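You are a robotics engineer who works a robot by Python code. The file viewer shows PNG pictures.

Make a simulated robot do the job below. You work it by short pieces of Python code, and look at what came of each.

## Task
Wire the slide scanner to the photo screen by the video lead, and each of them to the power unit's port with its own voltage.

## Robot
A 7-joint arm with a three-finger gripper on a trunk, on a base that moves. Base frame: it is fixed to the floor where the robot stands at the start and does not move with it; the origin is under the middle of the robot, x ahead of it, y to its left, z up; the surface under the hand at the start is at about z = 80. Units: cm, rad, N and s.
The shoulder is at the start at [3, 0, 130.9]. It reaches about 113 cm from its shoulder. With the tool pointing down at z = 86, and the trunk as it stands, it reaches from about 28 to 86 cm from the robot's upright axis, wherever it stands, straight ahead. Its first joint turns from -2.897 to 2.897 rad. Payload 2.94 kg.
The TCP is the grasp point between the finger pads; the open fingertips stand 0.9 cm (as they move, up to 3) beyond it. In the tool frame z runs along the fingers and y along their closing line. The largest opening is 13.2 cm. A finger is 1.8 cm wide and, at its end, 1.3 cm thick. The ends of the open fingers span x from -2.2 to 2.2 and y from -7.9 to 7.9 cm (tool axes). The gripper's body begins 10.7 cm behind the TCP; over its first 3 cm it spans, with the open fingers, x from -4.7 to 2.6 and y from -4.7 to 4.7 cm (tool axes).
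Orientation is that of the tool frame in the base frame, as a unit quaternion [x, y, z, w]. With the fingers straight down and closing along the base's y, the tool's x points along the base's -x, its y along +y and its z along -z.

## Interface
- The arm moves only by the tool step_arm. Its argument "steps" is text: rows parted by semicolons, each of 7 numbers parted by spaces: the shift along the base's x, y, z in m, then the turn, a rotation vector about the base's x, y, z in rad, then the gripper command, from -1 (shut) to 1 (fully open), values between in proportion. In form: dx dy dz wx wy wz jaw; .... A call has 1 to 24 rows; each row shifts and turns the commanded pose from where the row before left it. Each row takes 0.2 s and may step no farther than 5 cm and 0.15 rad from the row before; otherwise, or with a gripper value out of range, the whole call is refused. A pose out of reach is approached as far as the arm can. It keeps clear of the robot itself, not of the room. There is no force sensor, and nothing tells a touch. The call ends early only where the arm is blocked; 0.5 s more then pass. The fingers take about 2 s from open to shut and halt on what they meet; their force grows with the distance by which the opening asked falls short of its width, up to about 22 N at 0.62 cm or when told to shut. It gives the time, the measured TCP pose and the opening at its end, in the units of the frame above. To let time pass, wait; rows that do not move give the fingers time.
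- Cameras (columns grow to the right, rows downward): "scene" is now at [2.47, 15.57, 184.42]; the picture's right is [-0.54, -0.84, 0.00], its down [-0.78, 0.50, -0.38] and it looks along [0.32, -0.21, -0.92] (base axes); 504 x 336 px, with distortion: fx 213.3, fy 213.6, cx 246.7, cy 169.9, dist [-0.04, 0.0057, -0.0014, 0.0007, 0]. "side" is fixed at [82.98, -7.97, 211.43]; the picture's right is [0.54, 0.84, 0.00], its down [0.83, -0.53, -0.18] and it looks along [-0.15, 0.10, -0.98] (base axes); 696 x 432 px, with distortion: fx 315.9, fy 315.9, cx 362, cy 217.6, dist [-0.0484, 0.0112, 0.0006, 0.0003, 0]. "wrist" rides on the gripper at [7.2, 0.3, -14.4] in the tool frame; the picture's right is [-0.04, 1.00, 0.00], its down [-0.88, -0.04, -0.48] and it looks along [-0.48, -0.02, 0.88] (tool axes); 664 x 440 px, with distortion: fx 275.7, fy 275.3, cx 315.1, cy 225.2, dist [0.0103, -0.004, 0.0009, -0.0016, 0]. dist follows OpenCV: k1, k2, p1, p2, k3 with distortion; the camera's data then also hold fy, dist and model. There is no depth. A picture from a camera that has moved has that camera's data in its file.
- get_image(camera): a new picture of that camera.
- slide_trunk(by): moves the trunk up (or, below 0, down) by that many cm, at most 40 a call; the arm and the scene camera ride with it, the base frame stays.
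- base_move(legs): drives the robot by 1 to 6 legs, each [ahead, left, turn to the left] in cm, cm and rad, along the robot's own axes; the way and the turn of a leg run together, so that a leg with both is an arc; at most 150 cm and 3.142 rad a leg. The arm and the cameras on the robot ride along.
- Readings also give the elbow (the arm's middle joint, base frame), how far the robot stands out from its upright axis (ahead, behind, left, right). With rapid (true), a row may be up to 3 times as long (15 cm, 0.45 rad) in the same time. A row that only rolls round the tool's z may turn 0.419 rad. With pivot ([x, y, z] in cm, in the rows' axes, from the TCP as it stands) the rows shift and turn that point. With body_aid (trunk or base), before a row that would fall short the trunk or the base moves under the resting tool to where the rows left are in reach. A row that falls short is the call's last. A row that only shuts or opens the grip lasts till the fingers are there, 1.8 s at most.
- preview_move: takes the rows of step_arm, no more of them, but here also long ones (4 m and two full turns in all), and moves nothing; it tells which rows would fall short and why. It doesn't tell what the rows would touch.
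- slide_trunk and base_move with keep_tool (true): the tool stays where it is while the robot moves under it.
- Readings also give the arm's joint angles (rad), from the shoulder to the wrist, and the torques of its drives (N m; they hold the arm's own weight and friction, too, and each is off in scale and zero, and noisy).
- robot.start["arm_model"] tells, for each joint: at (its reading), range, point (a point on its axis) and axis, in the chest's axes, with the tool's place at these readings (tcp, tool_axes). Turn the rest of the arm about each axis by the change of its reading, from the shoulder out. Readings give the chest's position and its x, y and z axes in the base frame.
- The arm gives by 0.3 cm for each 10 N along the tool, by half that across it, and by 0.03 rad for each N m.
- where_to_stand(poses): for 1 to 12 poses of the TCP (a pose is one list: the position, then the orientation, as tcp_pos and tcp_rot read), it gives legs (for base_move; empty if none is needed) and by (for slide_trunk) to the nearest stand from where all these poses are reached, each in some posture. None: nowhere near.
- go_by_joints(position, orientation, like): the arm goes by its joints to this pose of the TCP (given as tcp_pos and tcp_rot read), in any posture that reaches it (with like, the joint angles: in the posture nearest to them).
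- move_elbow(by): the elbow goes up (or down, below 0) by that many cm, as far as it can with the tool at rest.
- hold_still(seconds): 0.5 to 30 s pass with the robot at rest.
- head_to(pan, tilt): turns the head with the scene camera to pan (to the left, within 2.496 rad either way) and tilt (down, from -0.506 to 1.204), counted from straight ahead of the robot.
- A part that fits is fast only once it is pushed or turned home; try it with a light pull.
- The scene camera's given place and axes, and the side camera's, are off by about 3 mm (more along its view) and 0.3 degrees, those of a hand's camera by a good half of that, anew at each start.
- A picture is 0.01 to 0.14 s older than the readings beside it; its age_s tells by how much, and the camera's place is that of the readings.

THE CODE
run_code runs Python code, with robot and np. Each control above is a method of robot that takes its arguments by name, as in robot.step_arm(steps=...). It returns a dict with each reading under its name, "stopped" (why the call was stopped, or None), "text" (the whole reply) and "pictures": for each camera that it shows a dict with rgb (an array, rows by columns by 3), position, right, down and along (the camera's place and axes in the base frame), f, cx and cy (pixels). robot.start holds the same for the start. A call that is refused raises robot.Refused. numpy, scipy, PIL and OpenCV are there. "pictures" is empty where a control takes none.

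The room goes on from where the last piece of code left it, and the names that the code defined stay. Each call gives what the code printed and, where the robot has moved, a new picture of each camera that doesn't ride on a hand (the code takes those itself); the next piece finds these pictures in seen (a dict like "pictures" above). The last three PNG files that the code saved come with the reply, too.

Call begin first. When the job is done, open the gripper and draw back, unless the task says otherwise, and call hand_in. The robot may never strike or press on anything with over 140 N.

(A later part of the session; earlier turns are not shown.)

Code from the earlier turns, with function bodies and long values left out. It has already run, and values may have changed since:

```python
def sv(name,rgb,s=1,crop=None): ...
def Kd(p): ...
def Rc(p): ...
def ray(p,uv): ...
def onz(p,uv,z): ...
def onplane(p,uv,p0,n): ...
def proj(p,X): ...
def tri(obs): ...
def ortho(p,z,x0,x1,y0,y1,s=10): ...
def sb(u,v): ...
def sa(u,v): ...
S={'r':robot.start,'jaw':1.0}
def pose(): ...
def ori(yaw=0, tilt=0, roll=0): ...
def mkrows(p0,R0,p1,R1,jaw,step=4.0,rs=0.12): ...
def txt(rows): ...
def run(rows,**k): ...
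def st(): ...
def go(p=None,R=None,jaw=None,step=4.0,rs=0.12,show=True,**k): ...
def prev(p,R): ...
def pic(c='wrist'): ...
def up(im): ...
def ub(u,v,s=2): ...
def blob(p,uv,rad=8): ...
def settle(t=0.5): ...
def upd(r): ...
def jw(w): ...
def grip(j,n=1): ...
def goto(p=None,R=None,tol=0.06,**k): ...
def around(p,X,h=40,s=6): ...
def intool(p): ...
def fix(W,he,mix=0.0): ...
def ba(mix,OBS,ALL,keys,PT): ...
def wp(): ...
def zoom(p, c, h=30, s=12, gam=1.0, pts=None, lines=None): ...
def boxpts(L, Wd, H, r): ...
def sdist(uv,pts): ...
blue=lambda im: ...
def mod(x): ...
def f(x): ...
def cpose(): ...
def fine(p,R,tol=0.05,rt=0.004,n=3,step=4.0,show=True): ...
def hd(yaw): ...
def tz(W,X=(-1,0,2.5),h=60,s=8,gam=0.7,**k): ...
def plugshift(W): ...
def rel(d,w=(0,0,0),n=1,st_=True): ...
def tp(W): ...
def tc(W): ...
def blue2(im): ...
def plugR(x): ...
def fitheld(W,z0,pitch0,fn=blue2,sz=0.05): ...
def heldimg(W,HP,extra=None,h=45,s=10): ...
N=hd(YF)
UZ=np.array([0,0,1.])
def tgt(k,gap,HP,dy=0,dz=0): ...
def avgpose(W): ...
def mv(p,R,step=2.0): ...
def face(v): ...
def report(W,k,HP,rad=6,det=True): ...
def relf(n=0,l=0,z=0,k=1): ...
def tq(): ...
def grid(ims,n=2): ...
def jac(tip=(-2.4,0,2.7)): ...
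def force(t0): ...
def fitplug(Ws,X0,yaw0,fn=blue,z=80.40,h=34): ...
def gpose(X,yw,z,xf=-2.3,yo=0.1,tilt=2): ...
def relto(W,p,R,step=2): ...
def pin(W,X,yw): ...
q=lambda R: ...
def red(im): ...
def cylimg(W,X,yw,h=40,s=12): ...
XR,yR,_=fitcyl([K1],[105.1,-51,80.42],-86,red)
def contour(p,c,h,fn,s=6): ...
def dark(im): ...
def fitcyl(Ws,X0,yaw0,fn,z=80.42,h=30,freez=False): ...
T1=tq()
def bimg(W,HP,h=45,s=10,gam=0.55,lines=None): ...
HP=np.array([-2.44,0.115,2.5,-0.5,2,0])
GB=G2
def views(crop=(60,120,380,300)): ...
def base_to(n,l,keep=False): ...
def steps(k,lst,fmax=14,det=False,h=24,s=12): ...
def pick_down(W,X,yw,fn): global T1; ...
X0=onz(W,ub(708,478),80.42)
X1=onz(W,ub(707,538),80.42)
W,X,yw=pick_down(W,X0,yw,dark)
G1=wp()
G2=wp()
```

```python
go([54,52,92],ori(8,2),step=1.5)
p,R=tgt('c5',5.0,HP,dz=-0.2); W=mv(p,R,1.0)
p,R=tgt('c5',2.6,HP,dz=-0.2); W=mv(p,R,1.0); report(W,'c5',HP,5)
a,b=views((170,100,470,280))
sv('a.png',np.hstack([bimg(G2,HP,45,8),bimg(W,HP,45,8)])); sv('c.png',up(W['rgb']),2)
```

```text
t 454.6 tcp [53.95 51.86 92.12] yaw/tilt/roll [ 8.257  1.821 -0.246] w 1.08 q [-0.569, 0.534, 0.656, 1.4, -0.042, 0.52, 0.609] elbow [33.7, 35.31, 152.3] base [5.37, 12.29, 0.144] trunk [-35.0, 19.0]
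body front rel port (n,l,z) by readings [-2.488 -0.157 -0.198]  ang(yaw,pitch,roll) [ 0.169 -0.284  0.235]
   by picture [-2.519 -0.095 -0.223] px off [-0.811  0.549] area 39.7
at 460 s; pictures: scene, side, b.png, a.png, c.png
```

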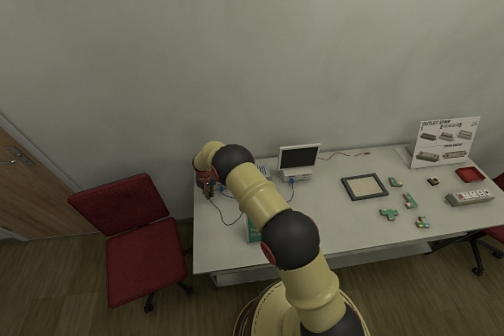

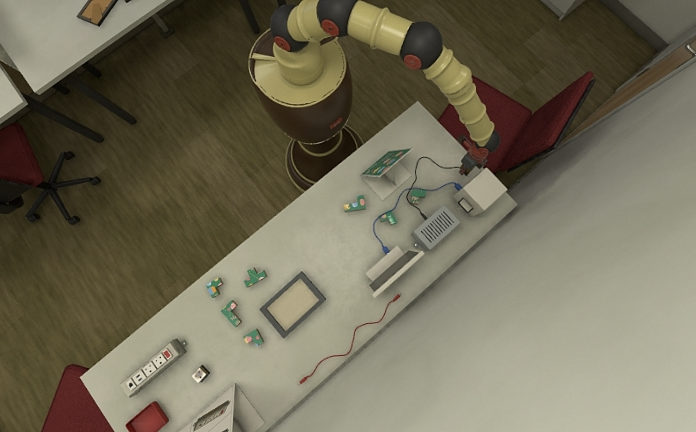

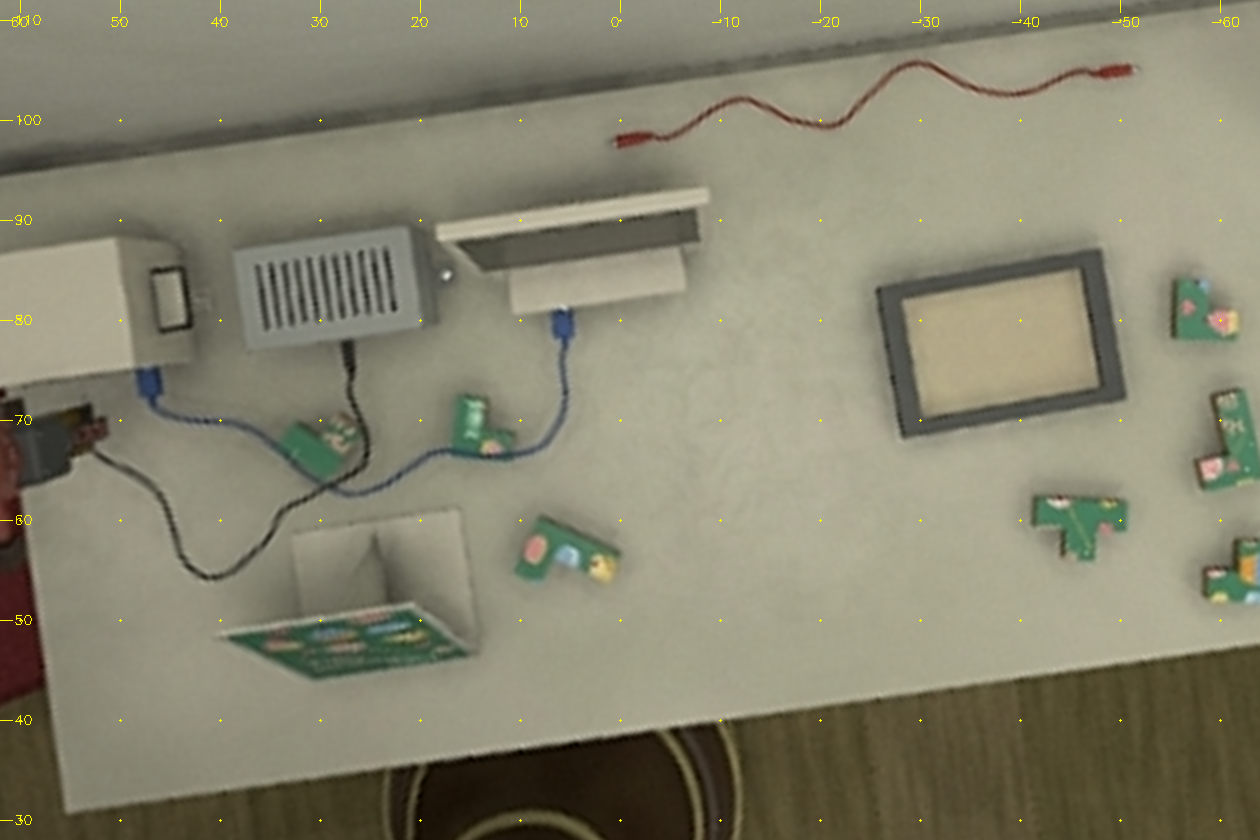

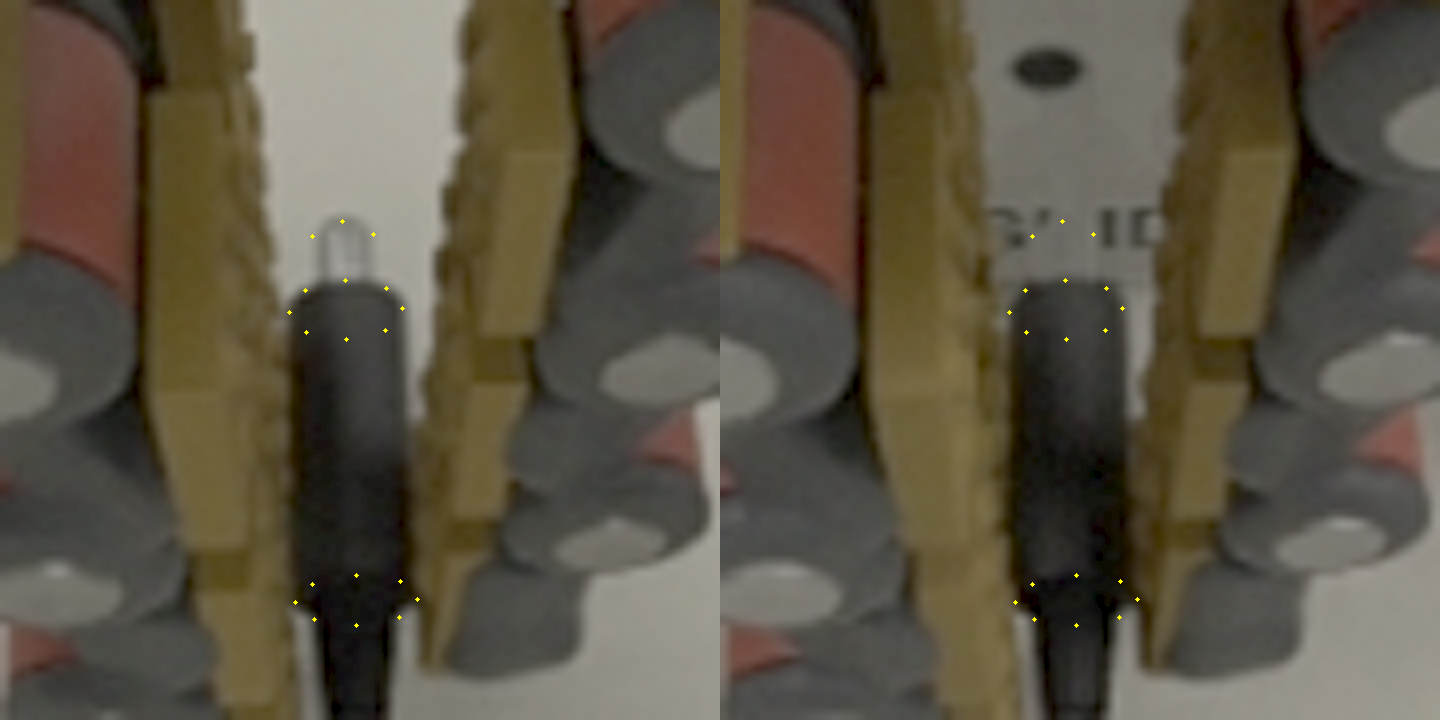

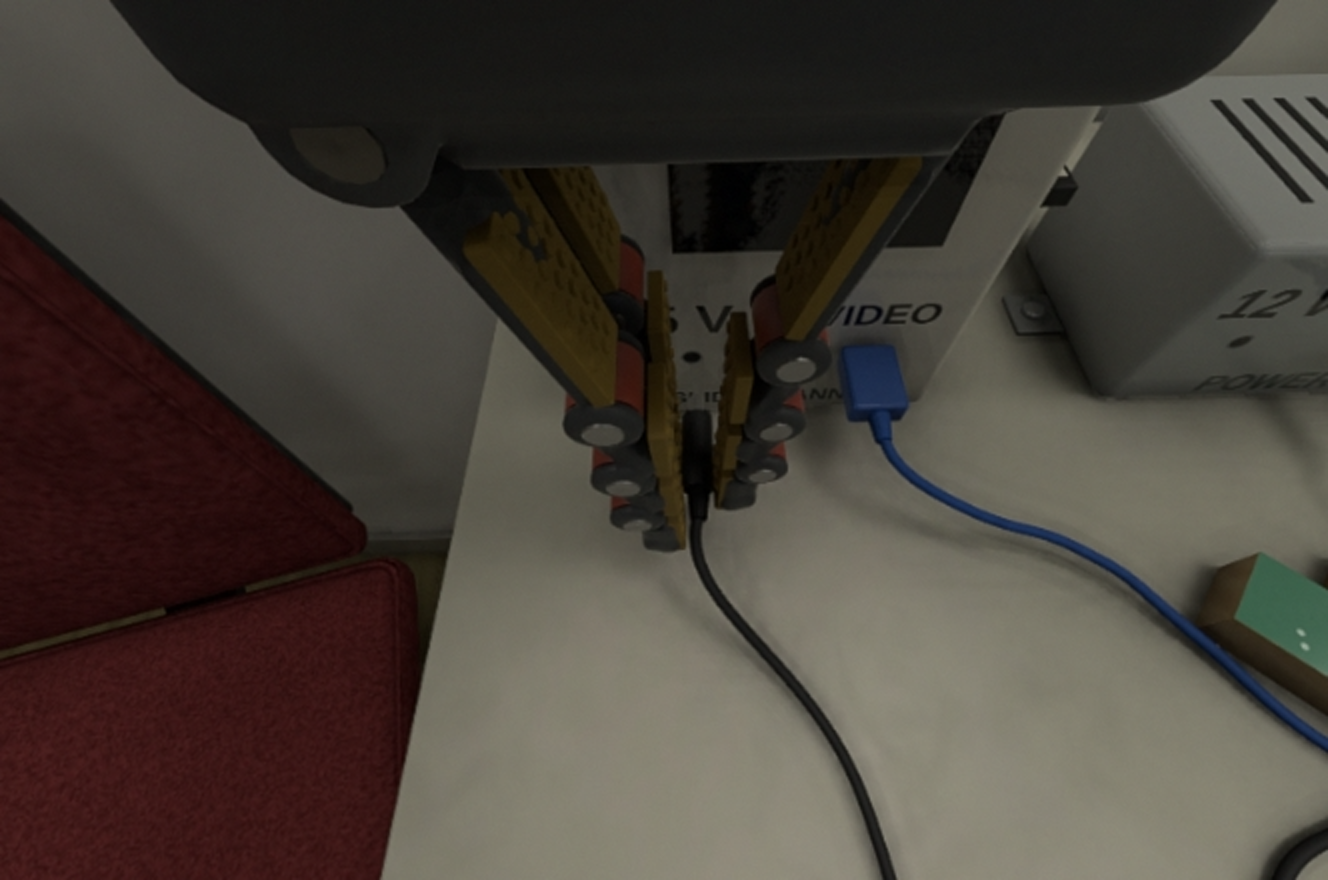

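```python
relf(0.6,0.08,0,2); W=wp(); e=report(W,'c5',HP,4); T0=tq()
W=steps('c5',[(0.45,-e[1],0),(0.3,0,0),(0.25,0,0),(0.2,0,0)],fmax=4)
```

```text
body front rel port (n,l,z) by readings [-1.868 -0.071 -0.216]  ang(yaw,pitch,roll) [ 0.176 -0.265  0.177]
   by picture [-1.929  0.011 -0.263] px off [-1.09   1.083] area 40.4
body front rel port (n,l,z) by readings [-1.534  0.006 -0.171]  ang(yaw,pitch,roll) [ 0.178 -0.169  0.225]
   F [ 0.024  0.152 -0.315] 1.08
body front rel port (n,l,z) by readings [-1.152 -0.075 -0.247]  ang(yaw,pitch,roll) [ 0.136 -0.263  0.215]
   F [-0.083  0.147  0.338] 1.08
body front rel port (n,l,z) by readings [-0.998 -0.054 -0.238]  ang(yaw,pitch,roll) [ 0.188 -0.22   0.177]
   F [-0.115 -0.005  0.159] 1.08
body front rel port (n,l,z) by readings [-0.748 -0.003 -0.229]  ang(yaw,pitch,roll) [ 0.154 -0.119  0.13 ]
   F [-0.012  0.458  1.16 ] 1.08
at 467 s; pictures: scene, side, a.png
```

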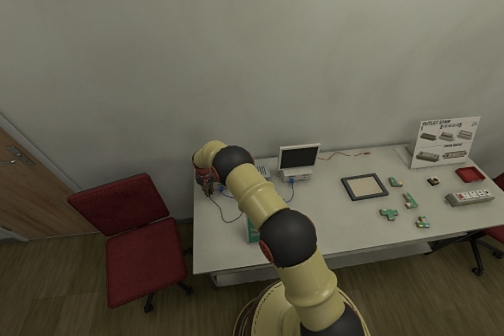

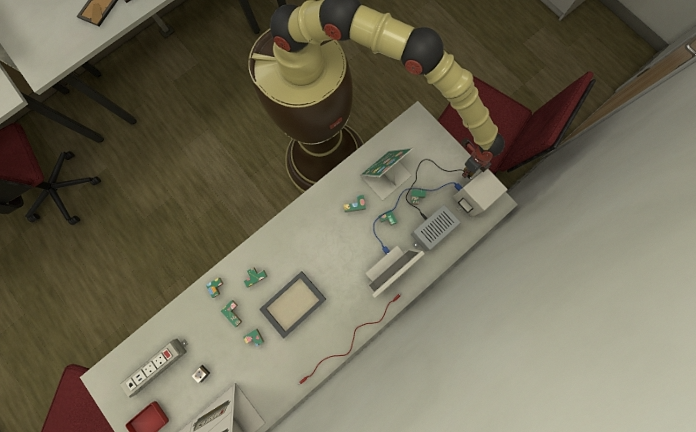

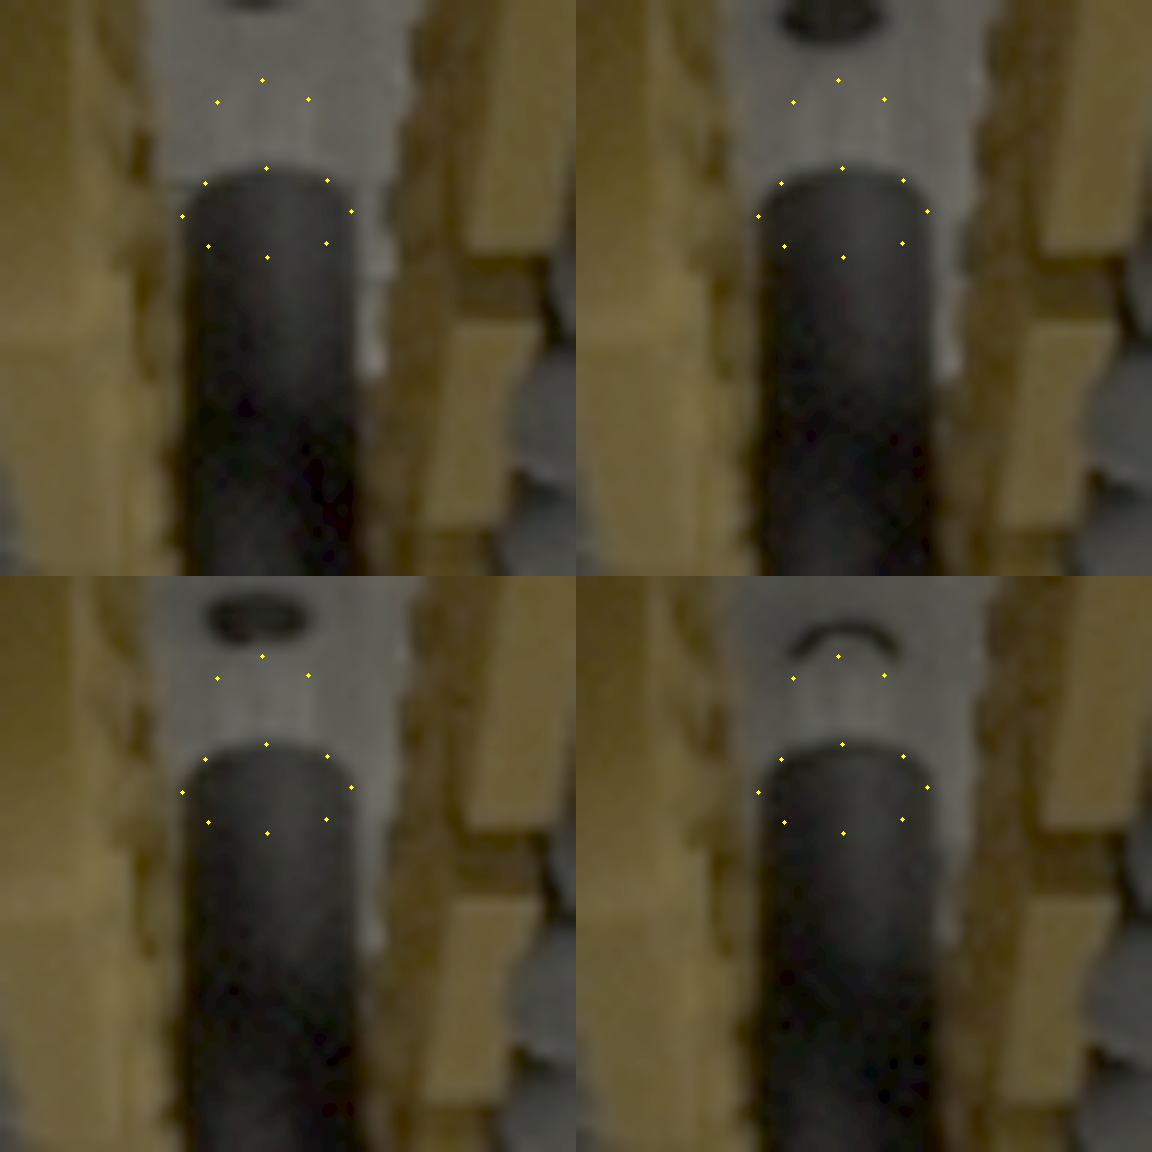

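```python
W=steps('c5',[(0.25,0,-0.04)]+[(0.25,0,0)]*7,fmax=15,h=28,s=6)
```

```text
body front rel port (n,l,z) by readings [-0.572 -0.003 -0.282]  ang(yaw,pitch,roll) [ 0.179 -0.163  0.21 ]
   F [ 2.809  0.126 -1.512] 1.08
body front rel port (n,l,z) by readings [-0.421  0.069 -0.239]  ang(yaw,pitch,roll) [ 0.217 -0.018  0.133]
   F [ 4.911 -0.391 -0.692] 1.08
body front rel port (n,l,z) by readings [-0.374 -0.046 -0.31 ]  ang(yaw,pitch,roll) [0.296 0.183 0.118]
   F [ 8.069 -0.959 -1.189] 1.08
body front rel port (n,l,z) by readings [-0.25  -0.039 -0.428]  ang(yaw,pitch,roll) [0.218 0.395 0.03 ]
   F [10.481 -0.046 -0.491] 1.08
body front rel port (n,l,z) by readings [-0.218 -0.055 -0.449]  ang(yaw,pitch,roll) [0.286 0.628 0.07 ]
   F [13.281 -0.598 -0.264] 1.08
body front rel port (n,l,z) by readings [ 0.157 -0.062 -0.427]  ang(yaw,pitch,roll) [0.258 0.617 0.088]
   F [13.004 -0.116 -1.018] 1.08
body front rel port (n,l,z) by readings [ 0.153 -0.002 -0.439]  ang(yaw,pitch,roll) [ 0.251  0.795 -0.007]
   F [16.059 -0.359 -2.121] 1.08
at 474 s; pictures: scene, side, a.png
```

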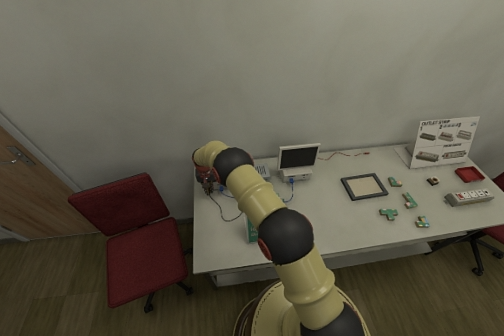

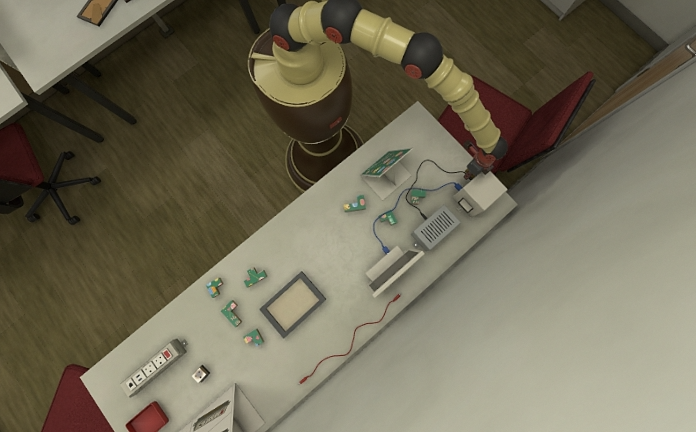

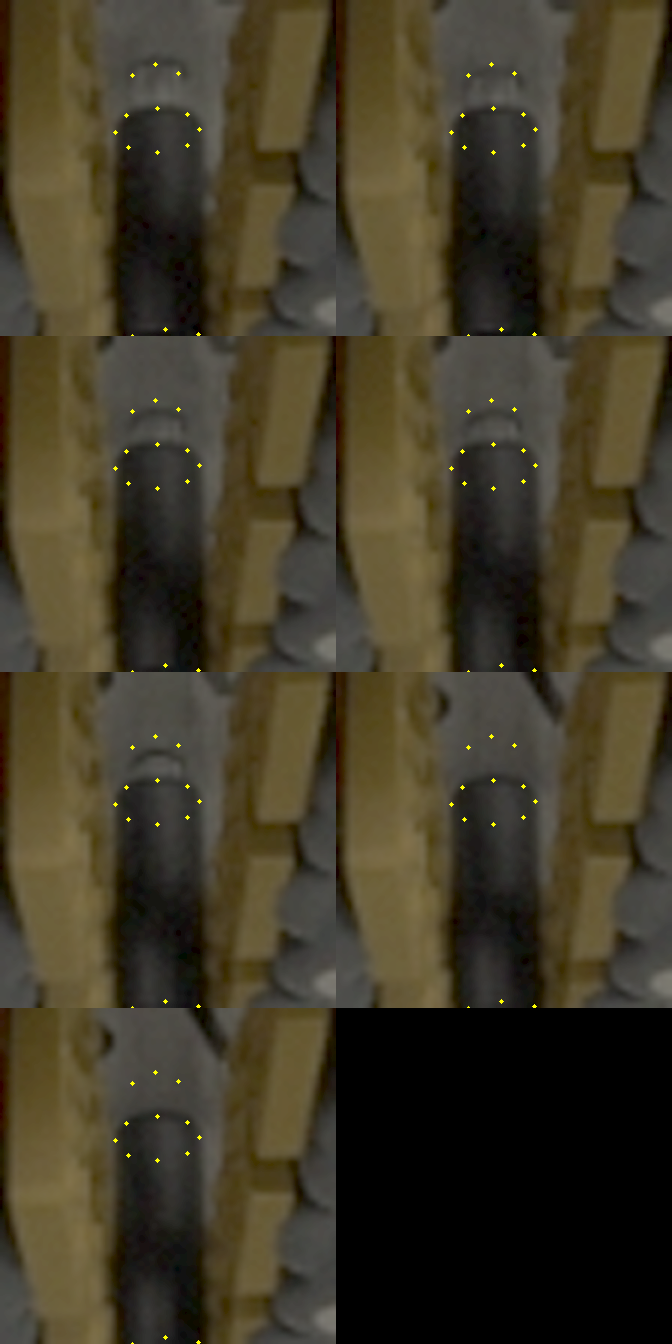

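```python
W=steps('c5',[(0.15,0,0),(-0.6,0,-0.1),(-0.35,0,-0.1),(-0.15,0,0),(-0.15,0,0),(-0.15,0,0),(-0.15,0,0)],fmax=25,h=28,s=6)
```

```text
body front rel port (n,l,z) by readings [ 0.22   0.036 -0.417]  ang(yaw,pitch,roll) [ 0.335  1.108 -0.02 ]
   F [20.44  -1.319 -3.187] 1.08
body front rel port (n,l,z) by readings [ 0.224  0.04  -0.459]  ang(yaw,pitch,roll) [0.314 0.462 0.153]
   F [ 8.211 -1.091  1.248] 1.08
body front rel port (n,l,z) by readings [ 0.142  0.014 -0.387]  ang(yaw,pitch,roll) [0.215 0.031 0.096]
   F [1.473 0.245 0.887] 1.08
body front rel port (n,l,z) by readings [ 0.17   0.    -0.359]  ang(yaw,pitch,roll) [ 0.08  -0.245  0.132]
   F [-3.45   1.529  1.691] 1.08
at 479 s; pictures: scene, side, a.png
```

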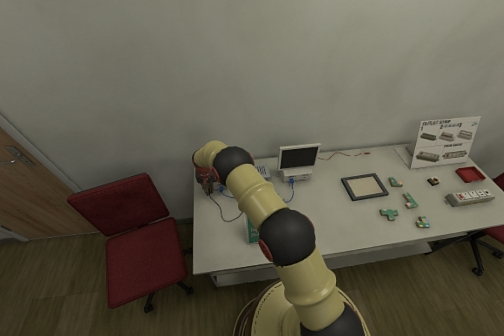

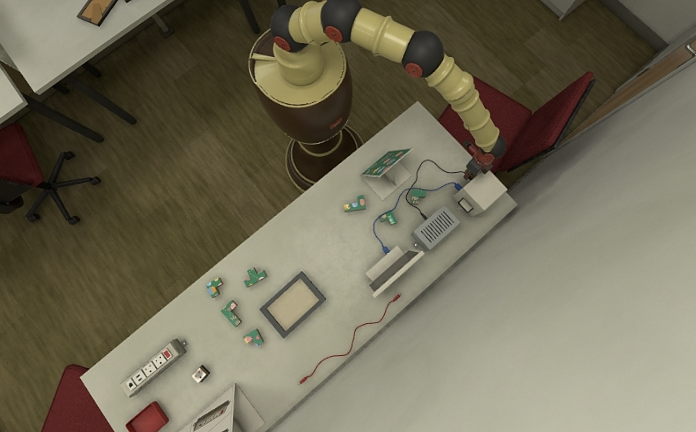

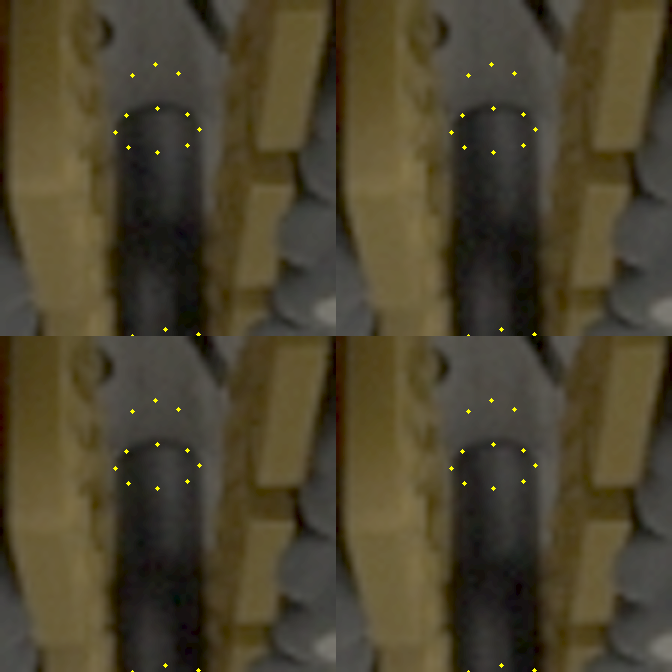

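```python
relf(0.22,0,-0.03,1)
grip(jw(3.0),2)
relf(-0.4,0,0,1); relf(-1.5,0,5,3)
go([64,48,95],ori(8,5)); grip(1,1); Wa=wp()
go([66,44,116],ori(8,0))
go([68,21,116],ori(8,0))
sv('a.png',up(Wa['rgb']),2)
a=pic('scene'); sv('b.png',a['rgb'],8,(110,150,230,260))
print(ori(-83,2,5).apply([0,0,1]))
```

```text
width 2.95
t 485.4 tcp [63.78 48.09 95.39] yaw/tilt/roll [ 7.909  4.809 -0.218] w 2.95 q [-0.433, 0.571, 0.597, 1.311, -0.07, 0.583, 0.501] elbow [36.91, 31.63, 152.29] base [5.37, 12.28, 0.144] trunk [-35.0, 19.0]
width 13.21
t 490.2 tcp [ 66.31  43.88 116.2 ] yaw/tilt/roll [ 7.796  0.229 -0.016] w 13.21 q [-0.342, 0.387, 0.426, 1.311, -0.002, 1.009, 0.356] elbow [32.39, 25.56, 161.74] base [5.37, 12.28, 0.144] trunk [-35.0, 19.0]
t 492.0 tcp [ 68.06  20.85 115.84] yaw/tilt/roll [ 7.796 -0.351 -0.091] w 13.21 q [0.017, 0.26, 0.48, 1.459, 0.002, 0.942, -0.007] elbow [31.87, 15.68, 163.71] base [5.37, 12.28, 0.144] trunk [-35.0, 19.0]
[ 0.091 -0.024 -0.996]
at 492 s; pictures: scene, side, a.png, b.png
```

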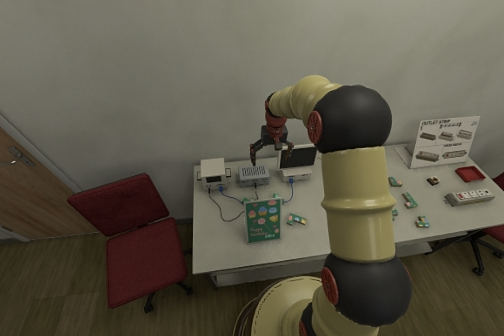

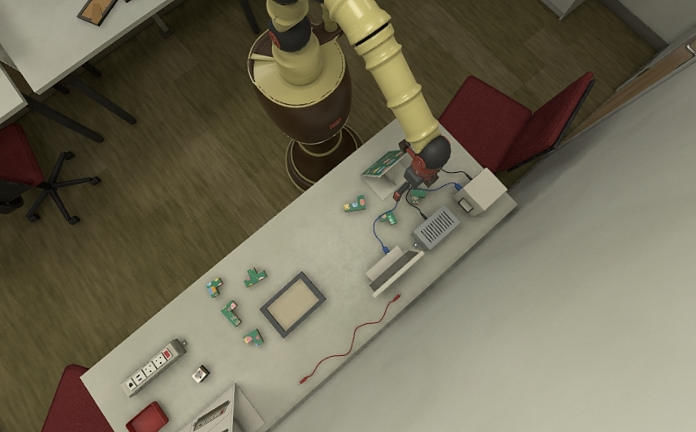

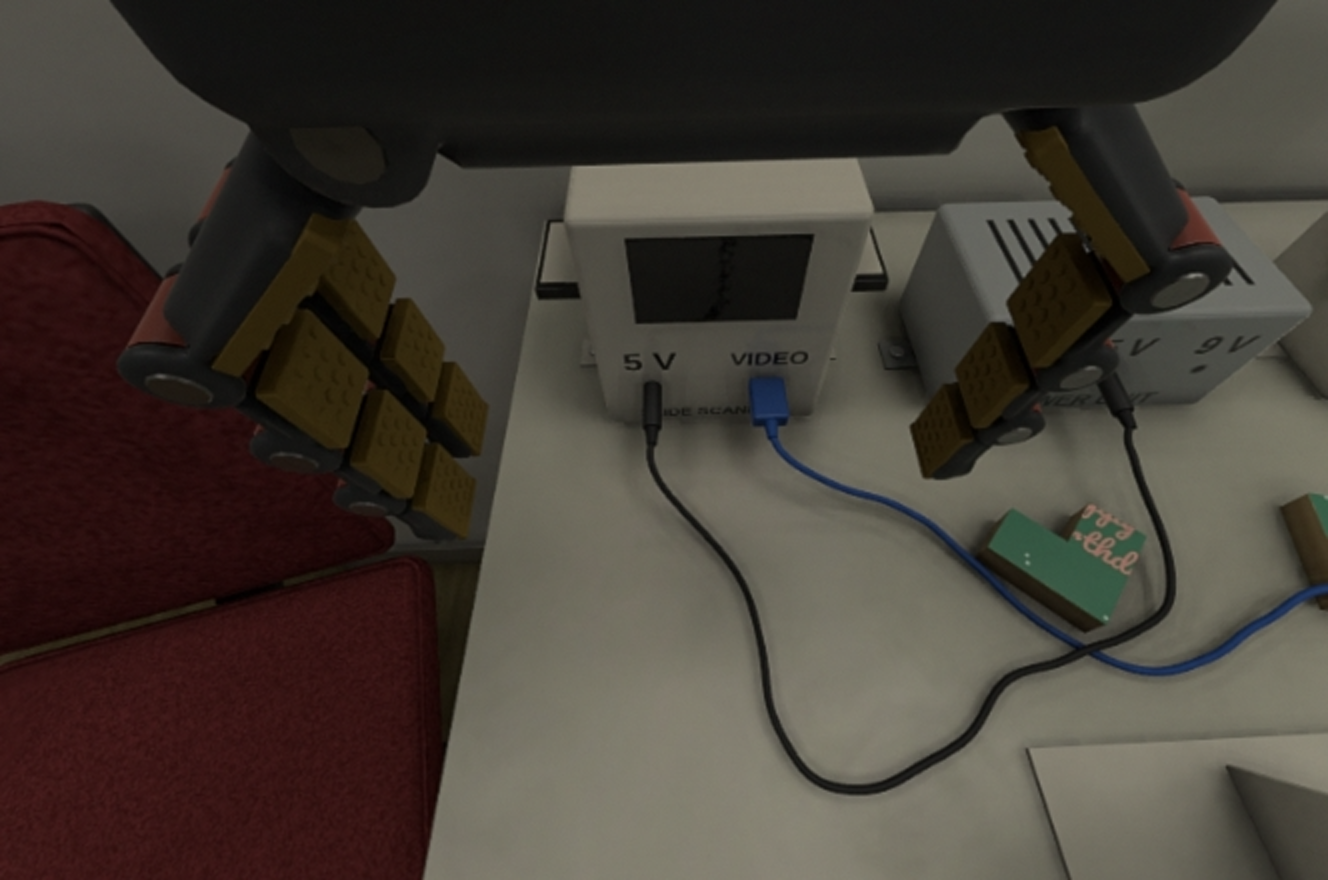

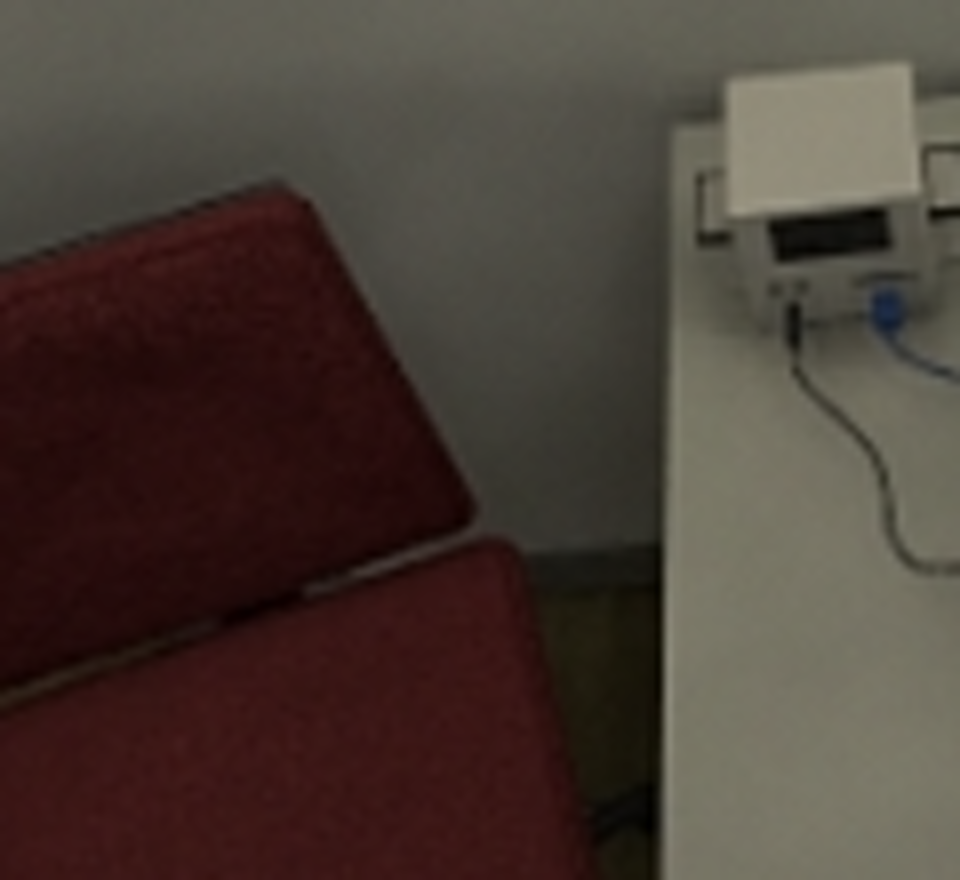

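```python
print('skirting foot',face(onz(a,(110+600/8,150+590/8),0)),face(onz(Wa,ub(455,562),0)))
print('skirting top',face(tri([(a,(110+600/8,150+548/8)),(Wa,ub(455,547))])[0]))
base_to(7,-59)
base_to(12.2,-60)
upd(robot.head_to(pan=0.0,tilt=0.8))
upd(robot.slide_trunk(by=-16,keep_tool=True)); st()
grip(jw(3.0),1)
go([94,-48,100],ori(-83,2,4))
go([100,-48.6,90],ori(-83,2,4)); settle()
W=wp(); sv('a.png',up(W['rgb']),2); b=pic('side'); sv('b.png',around(b,W['tcp'][0]+[0,0,15],60,7))
```

```text
skirting foot [100.951  73.994   0.   ] [102.632  86.811   0.   ]
skirting top [82.526 62.989 51.461]
t 496.0 tcp [ 77.58 -47.43 115.77] yaw/tilt/roll [ 7.11  -0.229  0.014] w 13.21 q [0.016, 0.26, 0.48, 1.459, -0.002, 0.942, -0.003] elbow [41.56, -51.94, 164.08] base [14.86, -55.27, 0.141] trunk [-35.0, 19.0]
base n,l [  6.924 -56.812] 0.141
t 497.7 tcp [ 83.35 -50.11 115.87] yaw/tilt/roll [ 7.11  -0.229  0.014] w 13.21 q [0.016, 0.258, 0.48, 1.461, -0.002, 0.942, -0.003] elbow [47.06, -54.55, 164.07] base [20.41, -57.73, 0.136] trunk [-35.0, 19.0]
base n,l [ 12.072 -60.03 ] 0.136
t 502.1 tcp [ 83.38 -50.07 115.89] yaw/tilt/roll [ 7.11  -0.229  0.014] w 13.21 q [0.016, 0.175, 0.38, 1.326, -0.002, 1.26, -0.003] elbow [42.3, -55.13, 151.69] base [20.39, -57.73, 0.136] trunk [-19.0, 35.0]
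width 3.01
t 507.8 tcp [ 93.86 -48.22  99.96] yaw/tilt/roll [-82.875   1.956   4.019] w 3.01 q [-0.003, 0.463, 0.44, 1.168, -0.04, 0.993, 1.611] elbow [53.24, -53.19, 143.4] base [20.39, -57.73, 0.136] trunk [-19.0, 35.0]
t 508.9 tcp [ 99.96 -48.65  90.18] yaw/tilt/roll [-82.957   1.934   3.7  ] w 3.01 q [0.012, 0.728, 0.41, 0.974, -0.04, 0.956, 1.597] elbow [60.33, -52.82, 134.9] base [20.39, -57.73, 0.136] trunk [-19.0, 35.0]
at 509 s; pictures: scene, side, a.png, b.png
```

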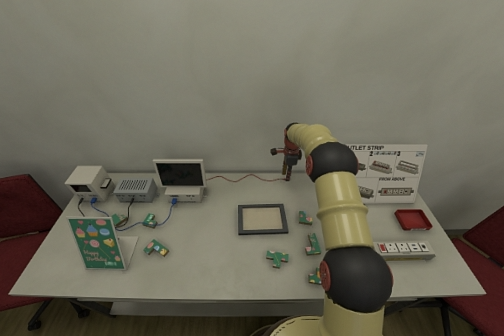

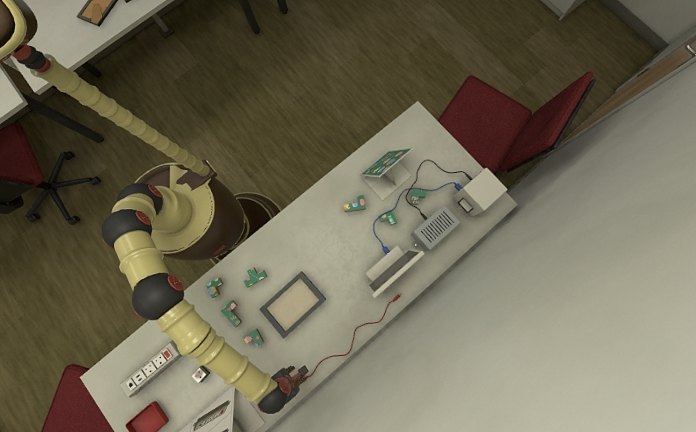

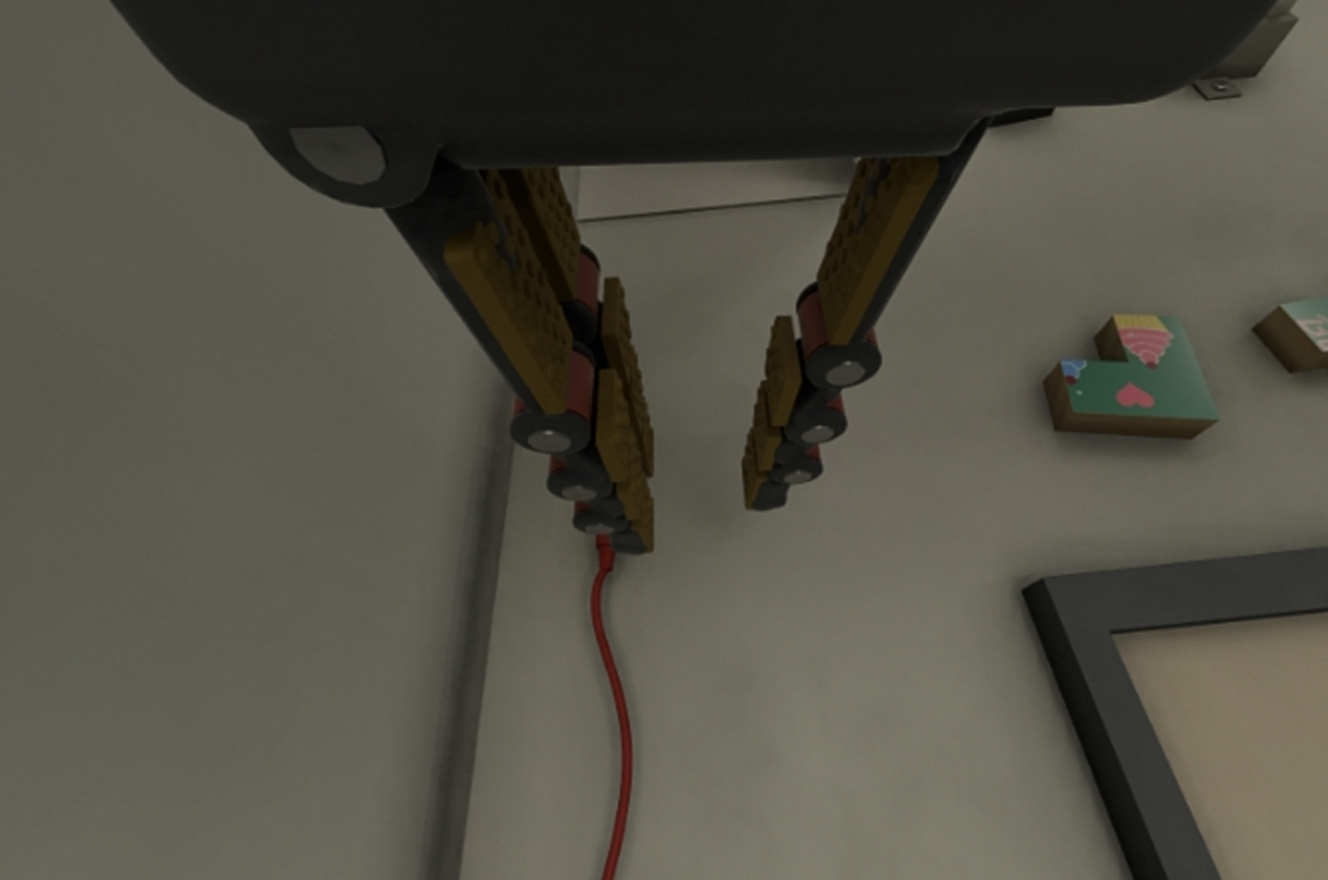

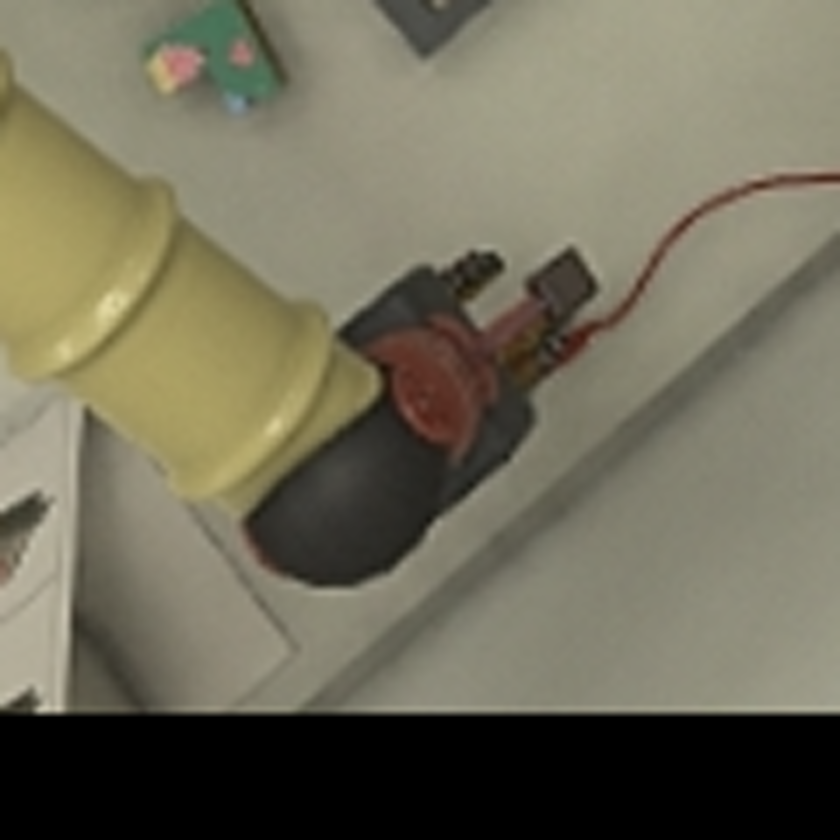

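```python
ROLL=4
def gpose(X,yw,z,xf=-2.3,yo=0.1,tilt=2):
    R=ori(yw,tilt,ROLL); o=R.apply([xf,yo,2.55]); return np.array([X[0]-o[0],X[1]-o[1],z]),R
p,R=gpose(XR,yR,86,-2.4); prev(p-[0,0,3.2],R)
W=mv(p-N*1.5,R,1.0); T1=tq()
W=mv(p,R,0.5); print(force(T1)); st()
def red(im): return (im[...,1]/(im[...,0]+1))<0.6
X,yw,res=fitcyl([W],XR,yR,red); print(X,yw,res); pin(W,X,yw)
sv('a.png',cylimg(W,X,yw,45,10))
```

```text
every row is in reach
[-0.178  0.13   0.616]
t 513.0 tcp [104.76 -48.7   85.89] yaw/tilt/roll [-82.713   1.961   4.015] w 3.01 q [0.019, 0.937, 0.33, 0.791, -0.04, 1.007, 1.581] elbow [64.01, -52.5, 128.73] base [20.39, -57.73, 0.136] trunk [-19.0, 35.0]
[105.149 -51.073  80.42 ] -83.15045234335359 0.18327077851854262
plug in tool [-2.332 -0.199  5.583] dyaw -0.4511216826033433 z 85.9041674878856
at 513 s; pictures: scene, side, a.png
```

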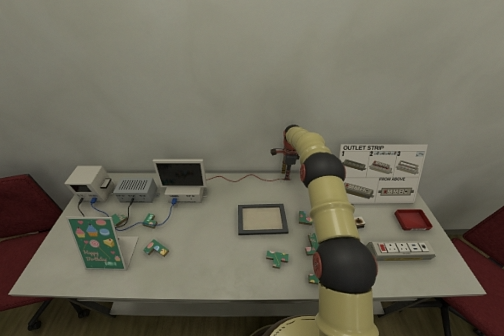

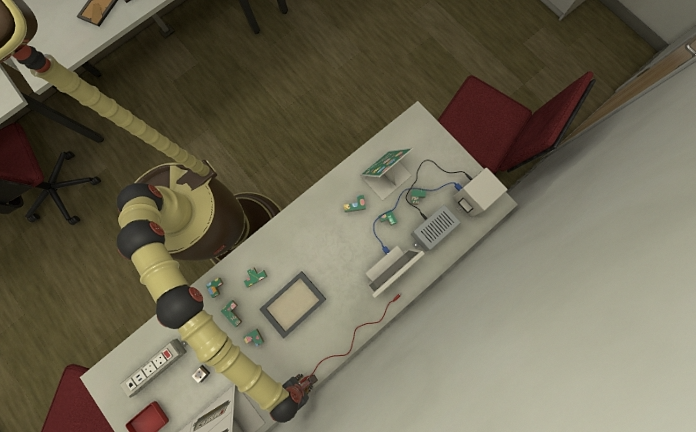

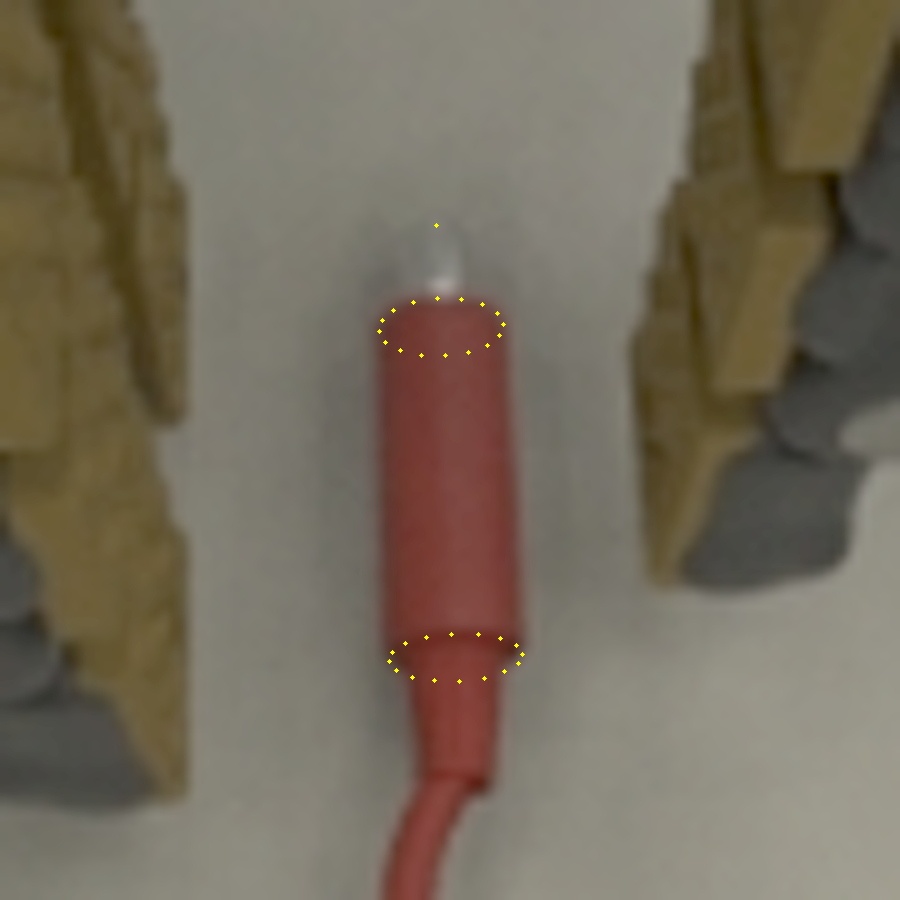

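```python
W,X,yw=pick_down(W,X,yw,red)
```

```text
[105.149 -51.073  80.42 ] -83.150412610599 0.183265573382424
width 2.2
plug in tool [-2.385 -0.054  4.163] dyaw -0.2246153776054598 z 84.51498229246955
plug in tool [-2.438  0.083  2.809] dyaw -0.48379232446154674 z 83.06829135970878
[ 1.045 -0.503 -1.48 ]
plug in tool [-2.404  0.055  2.794] dyaw 0.12187783876535718 z 83.0277259265248
[ 1.557 -0.571 -4.054] 0.1045541012671801
at 517 s; pictures: scene, side, a.png
```

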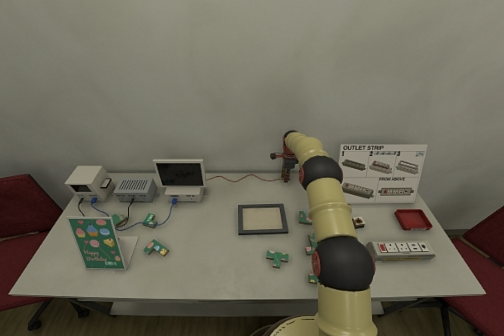

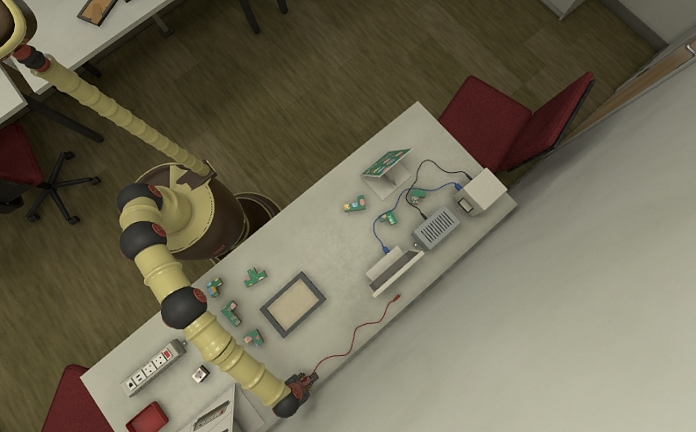

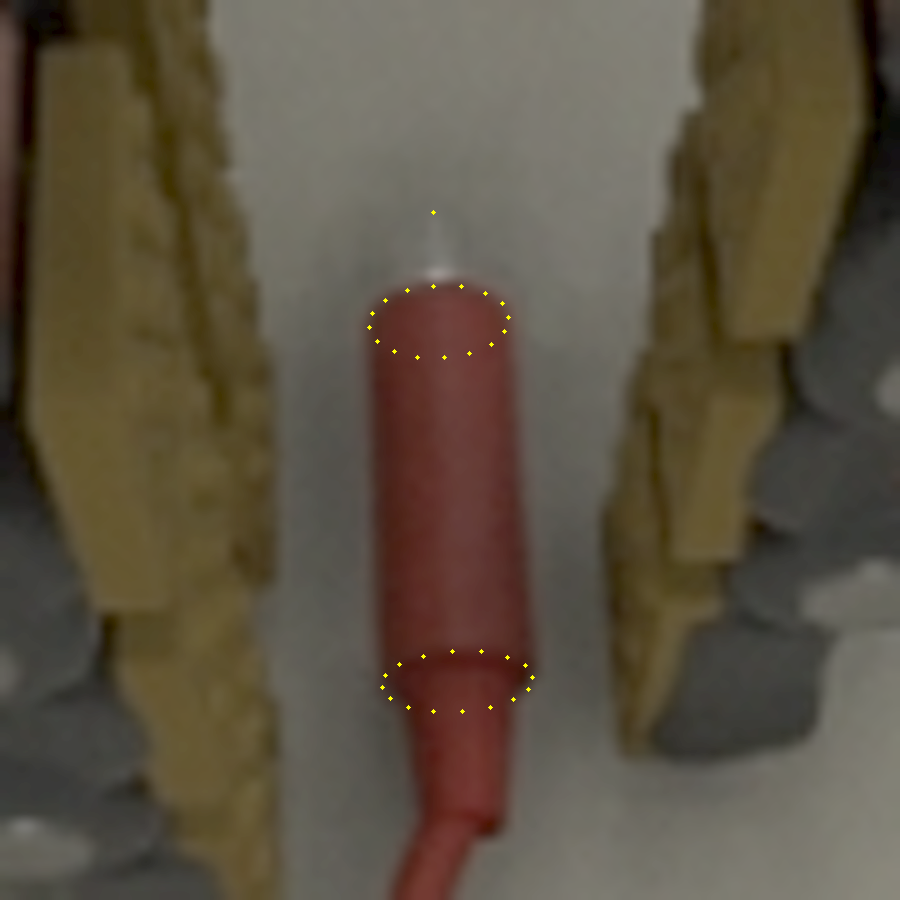

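```python
rel([0,0,-0.05])
grip(jw(1.5),1); grip(-1,2); G1=wp(); print(avgpose(G1)[0],force(T1))
rel(UZ*1.0-N*0.2); rel(UZ*2-N*1.5,n=2); G3=wp(); print(S['r']['gripper_width'])
sv('a.png',np.hstack([bimg(G2,HP,36),bimg(G3,HP,36)]))
```

```text
width 1.46
width 1.08
[104.716 -48.757  82.999] [ 0.78  -0.134 -1.335]
1.08
at 524 s; pictures: scene, side, a.png
```

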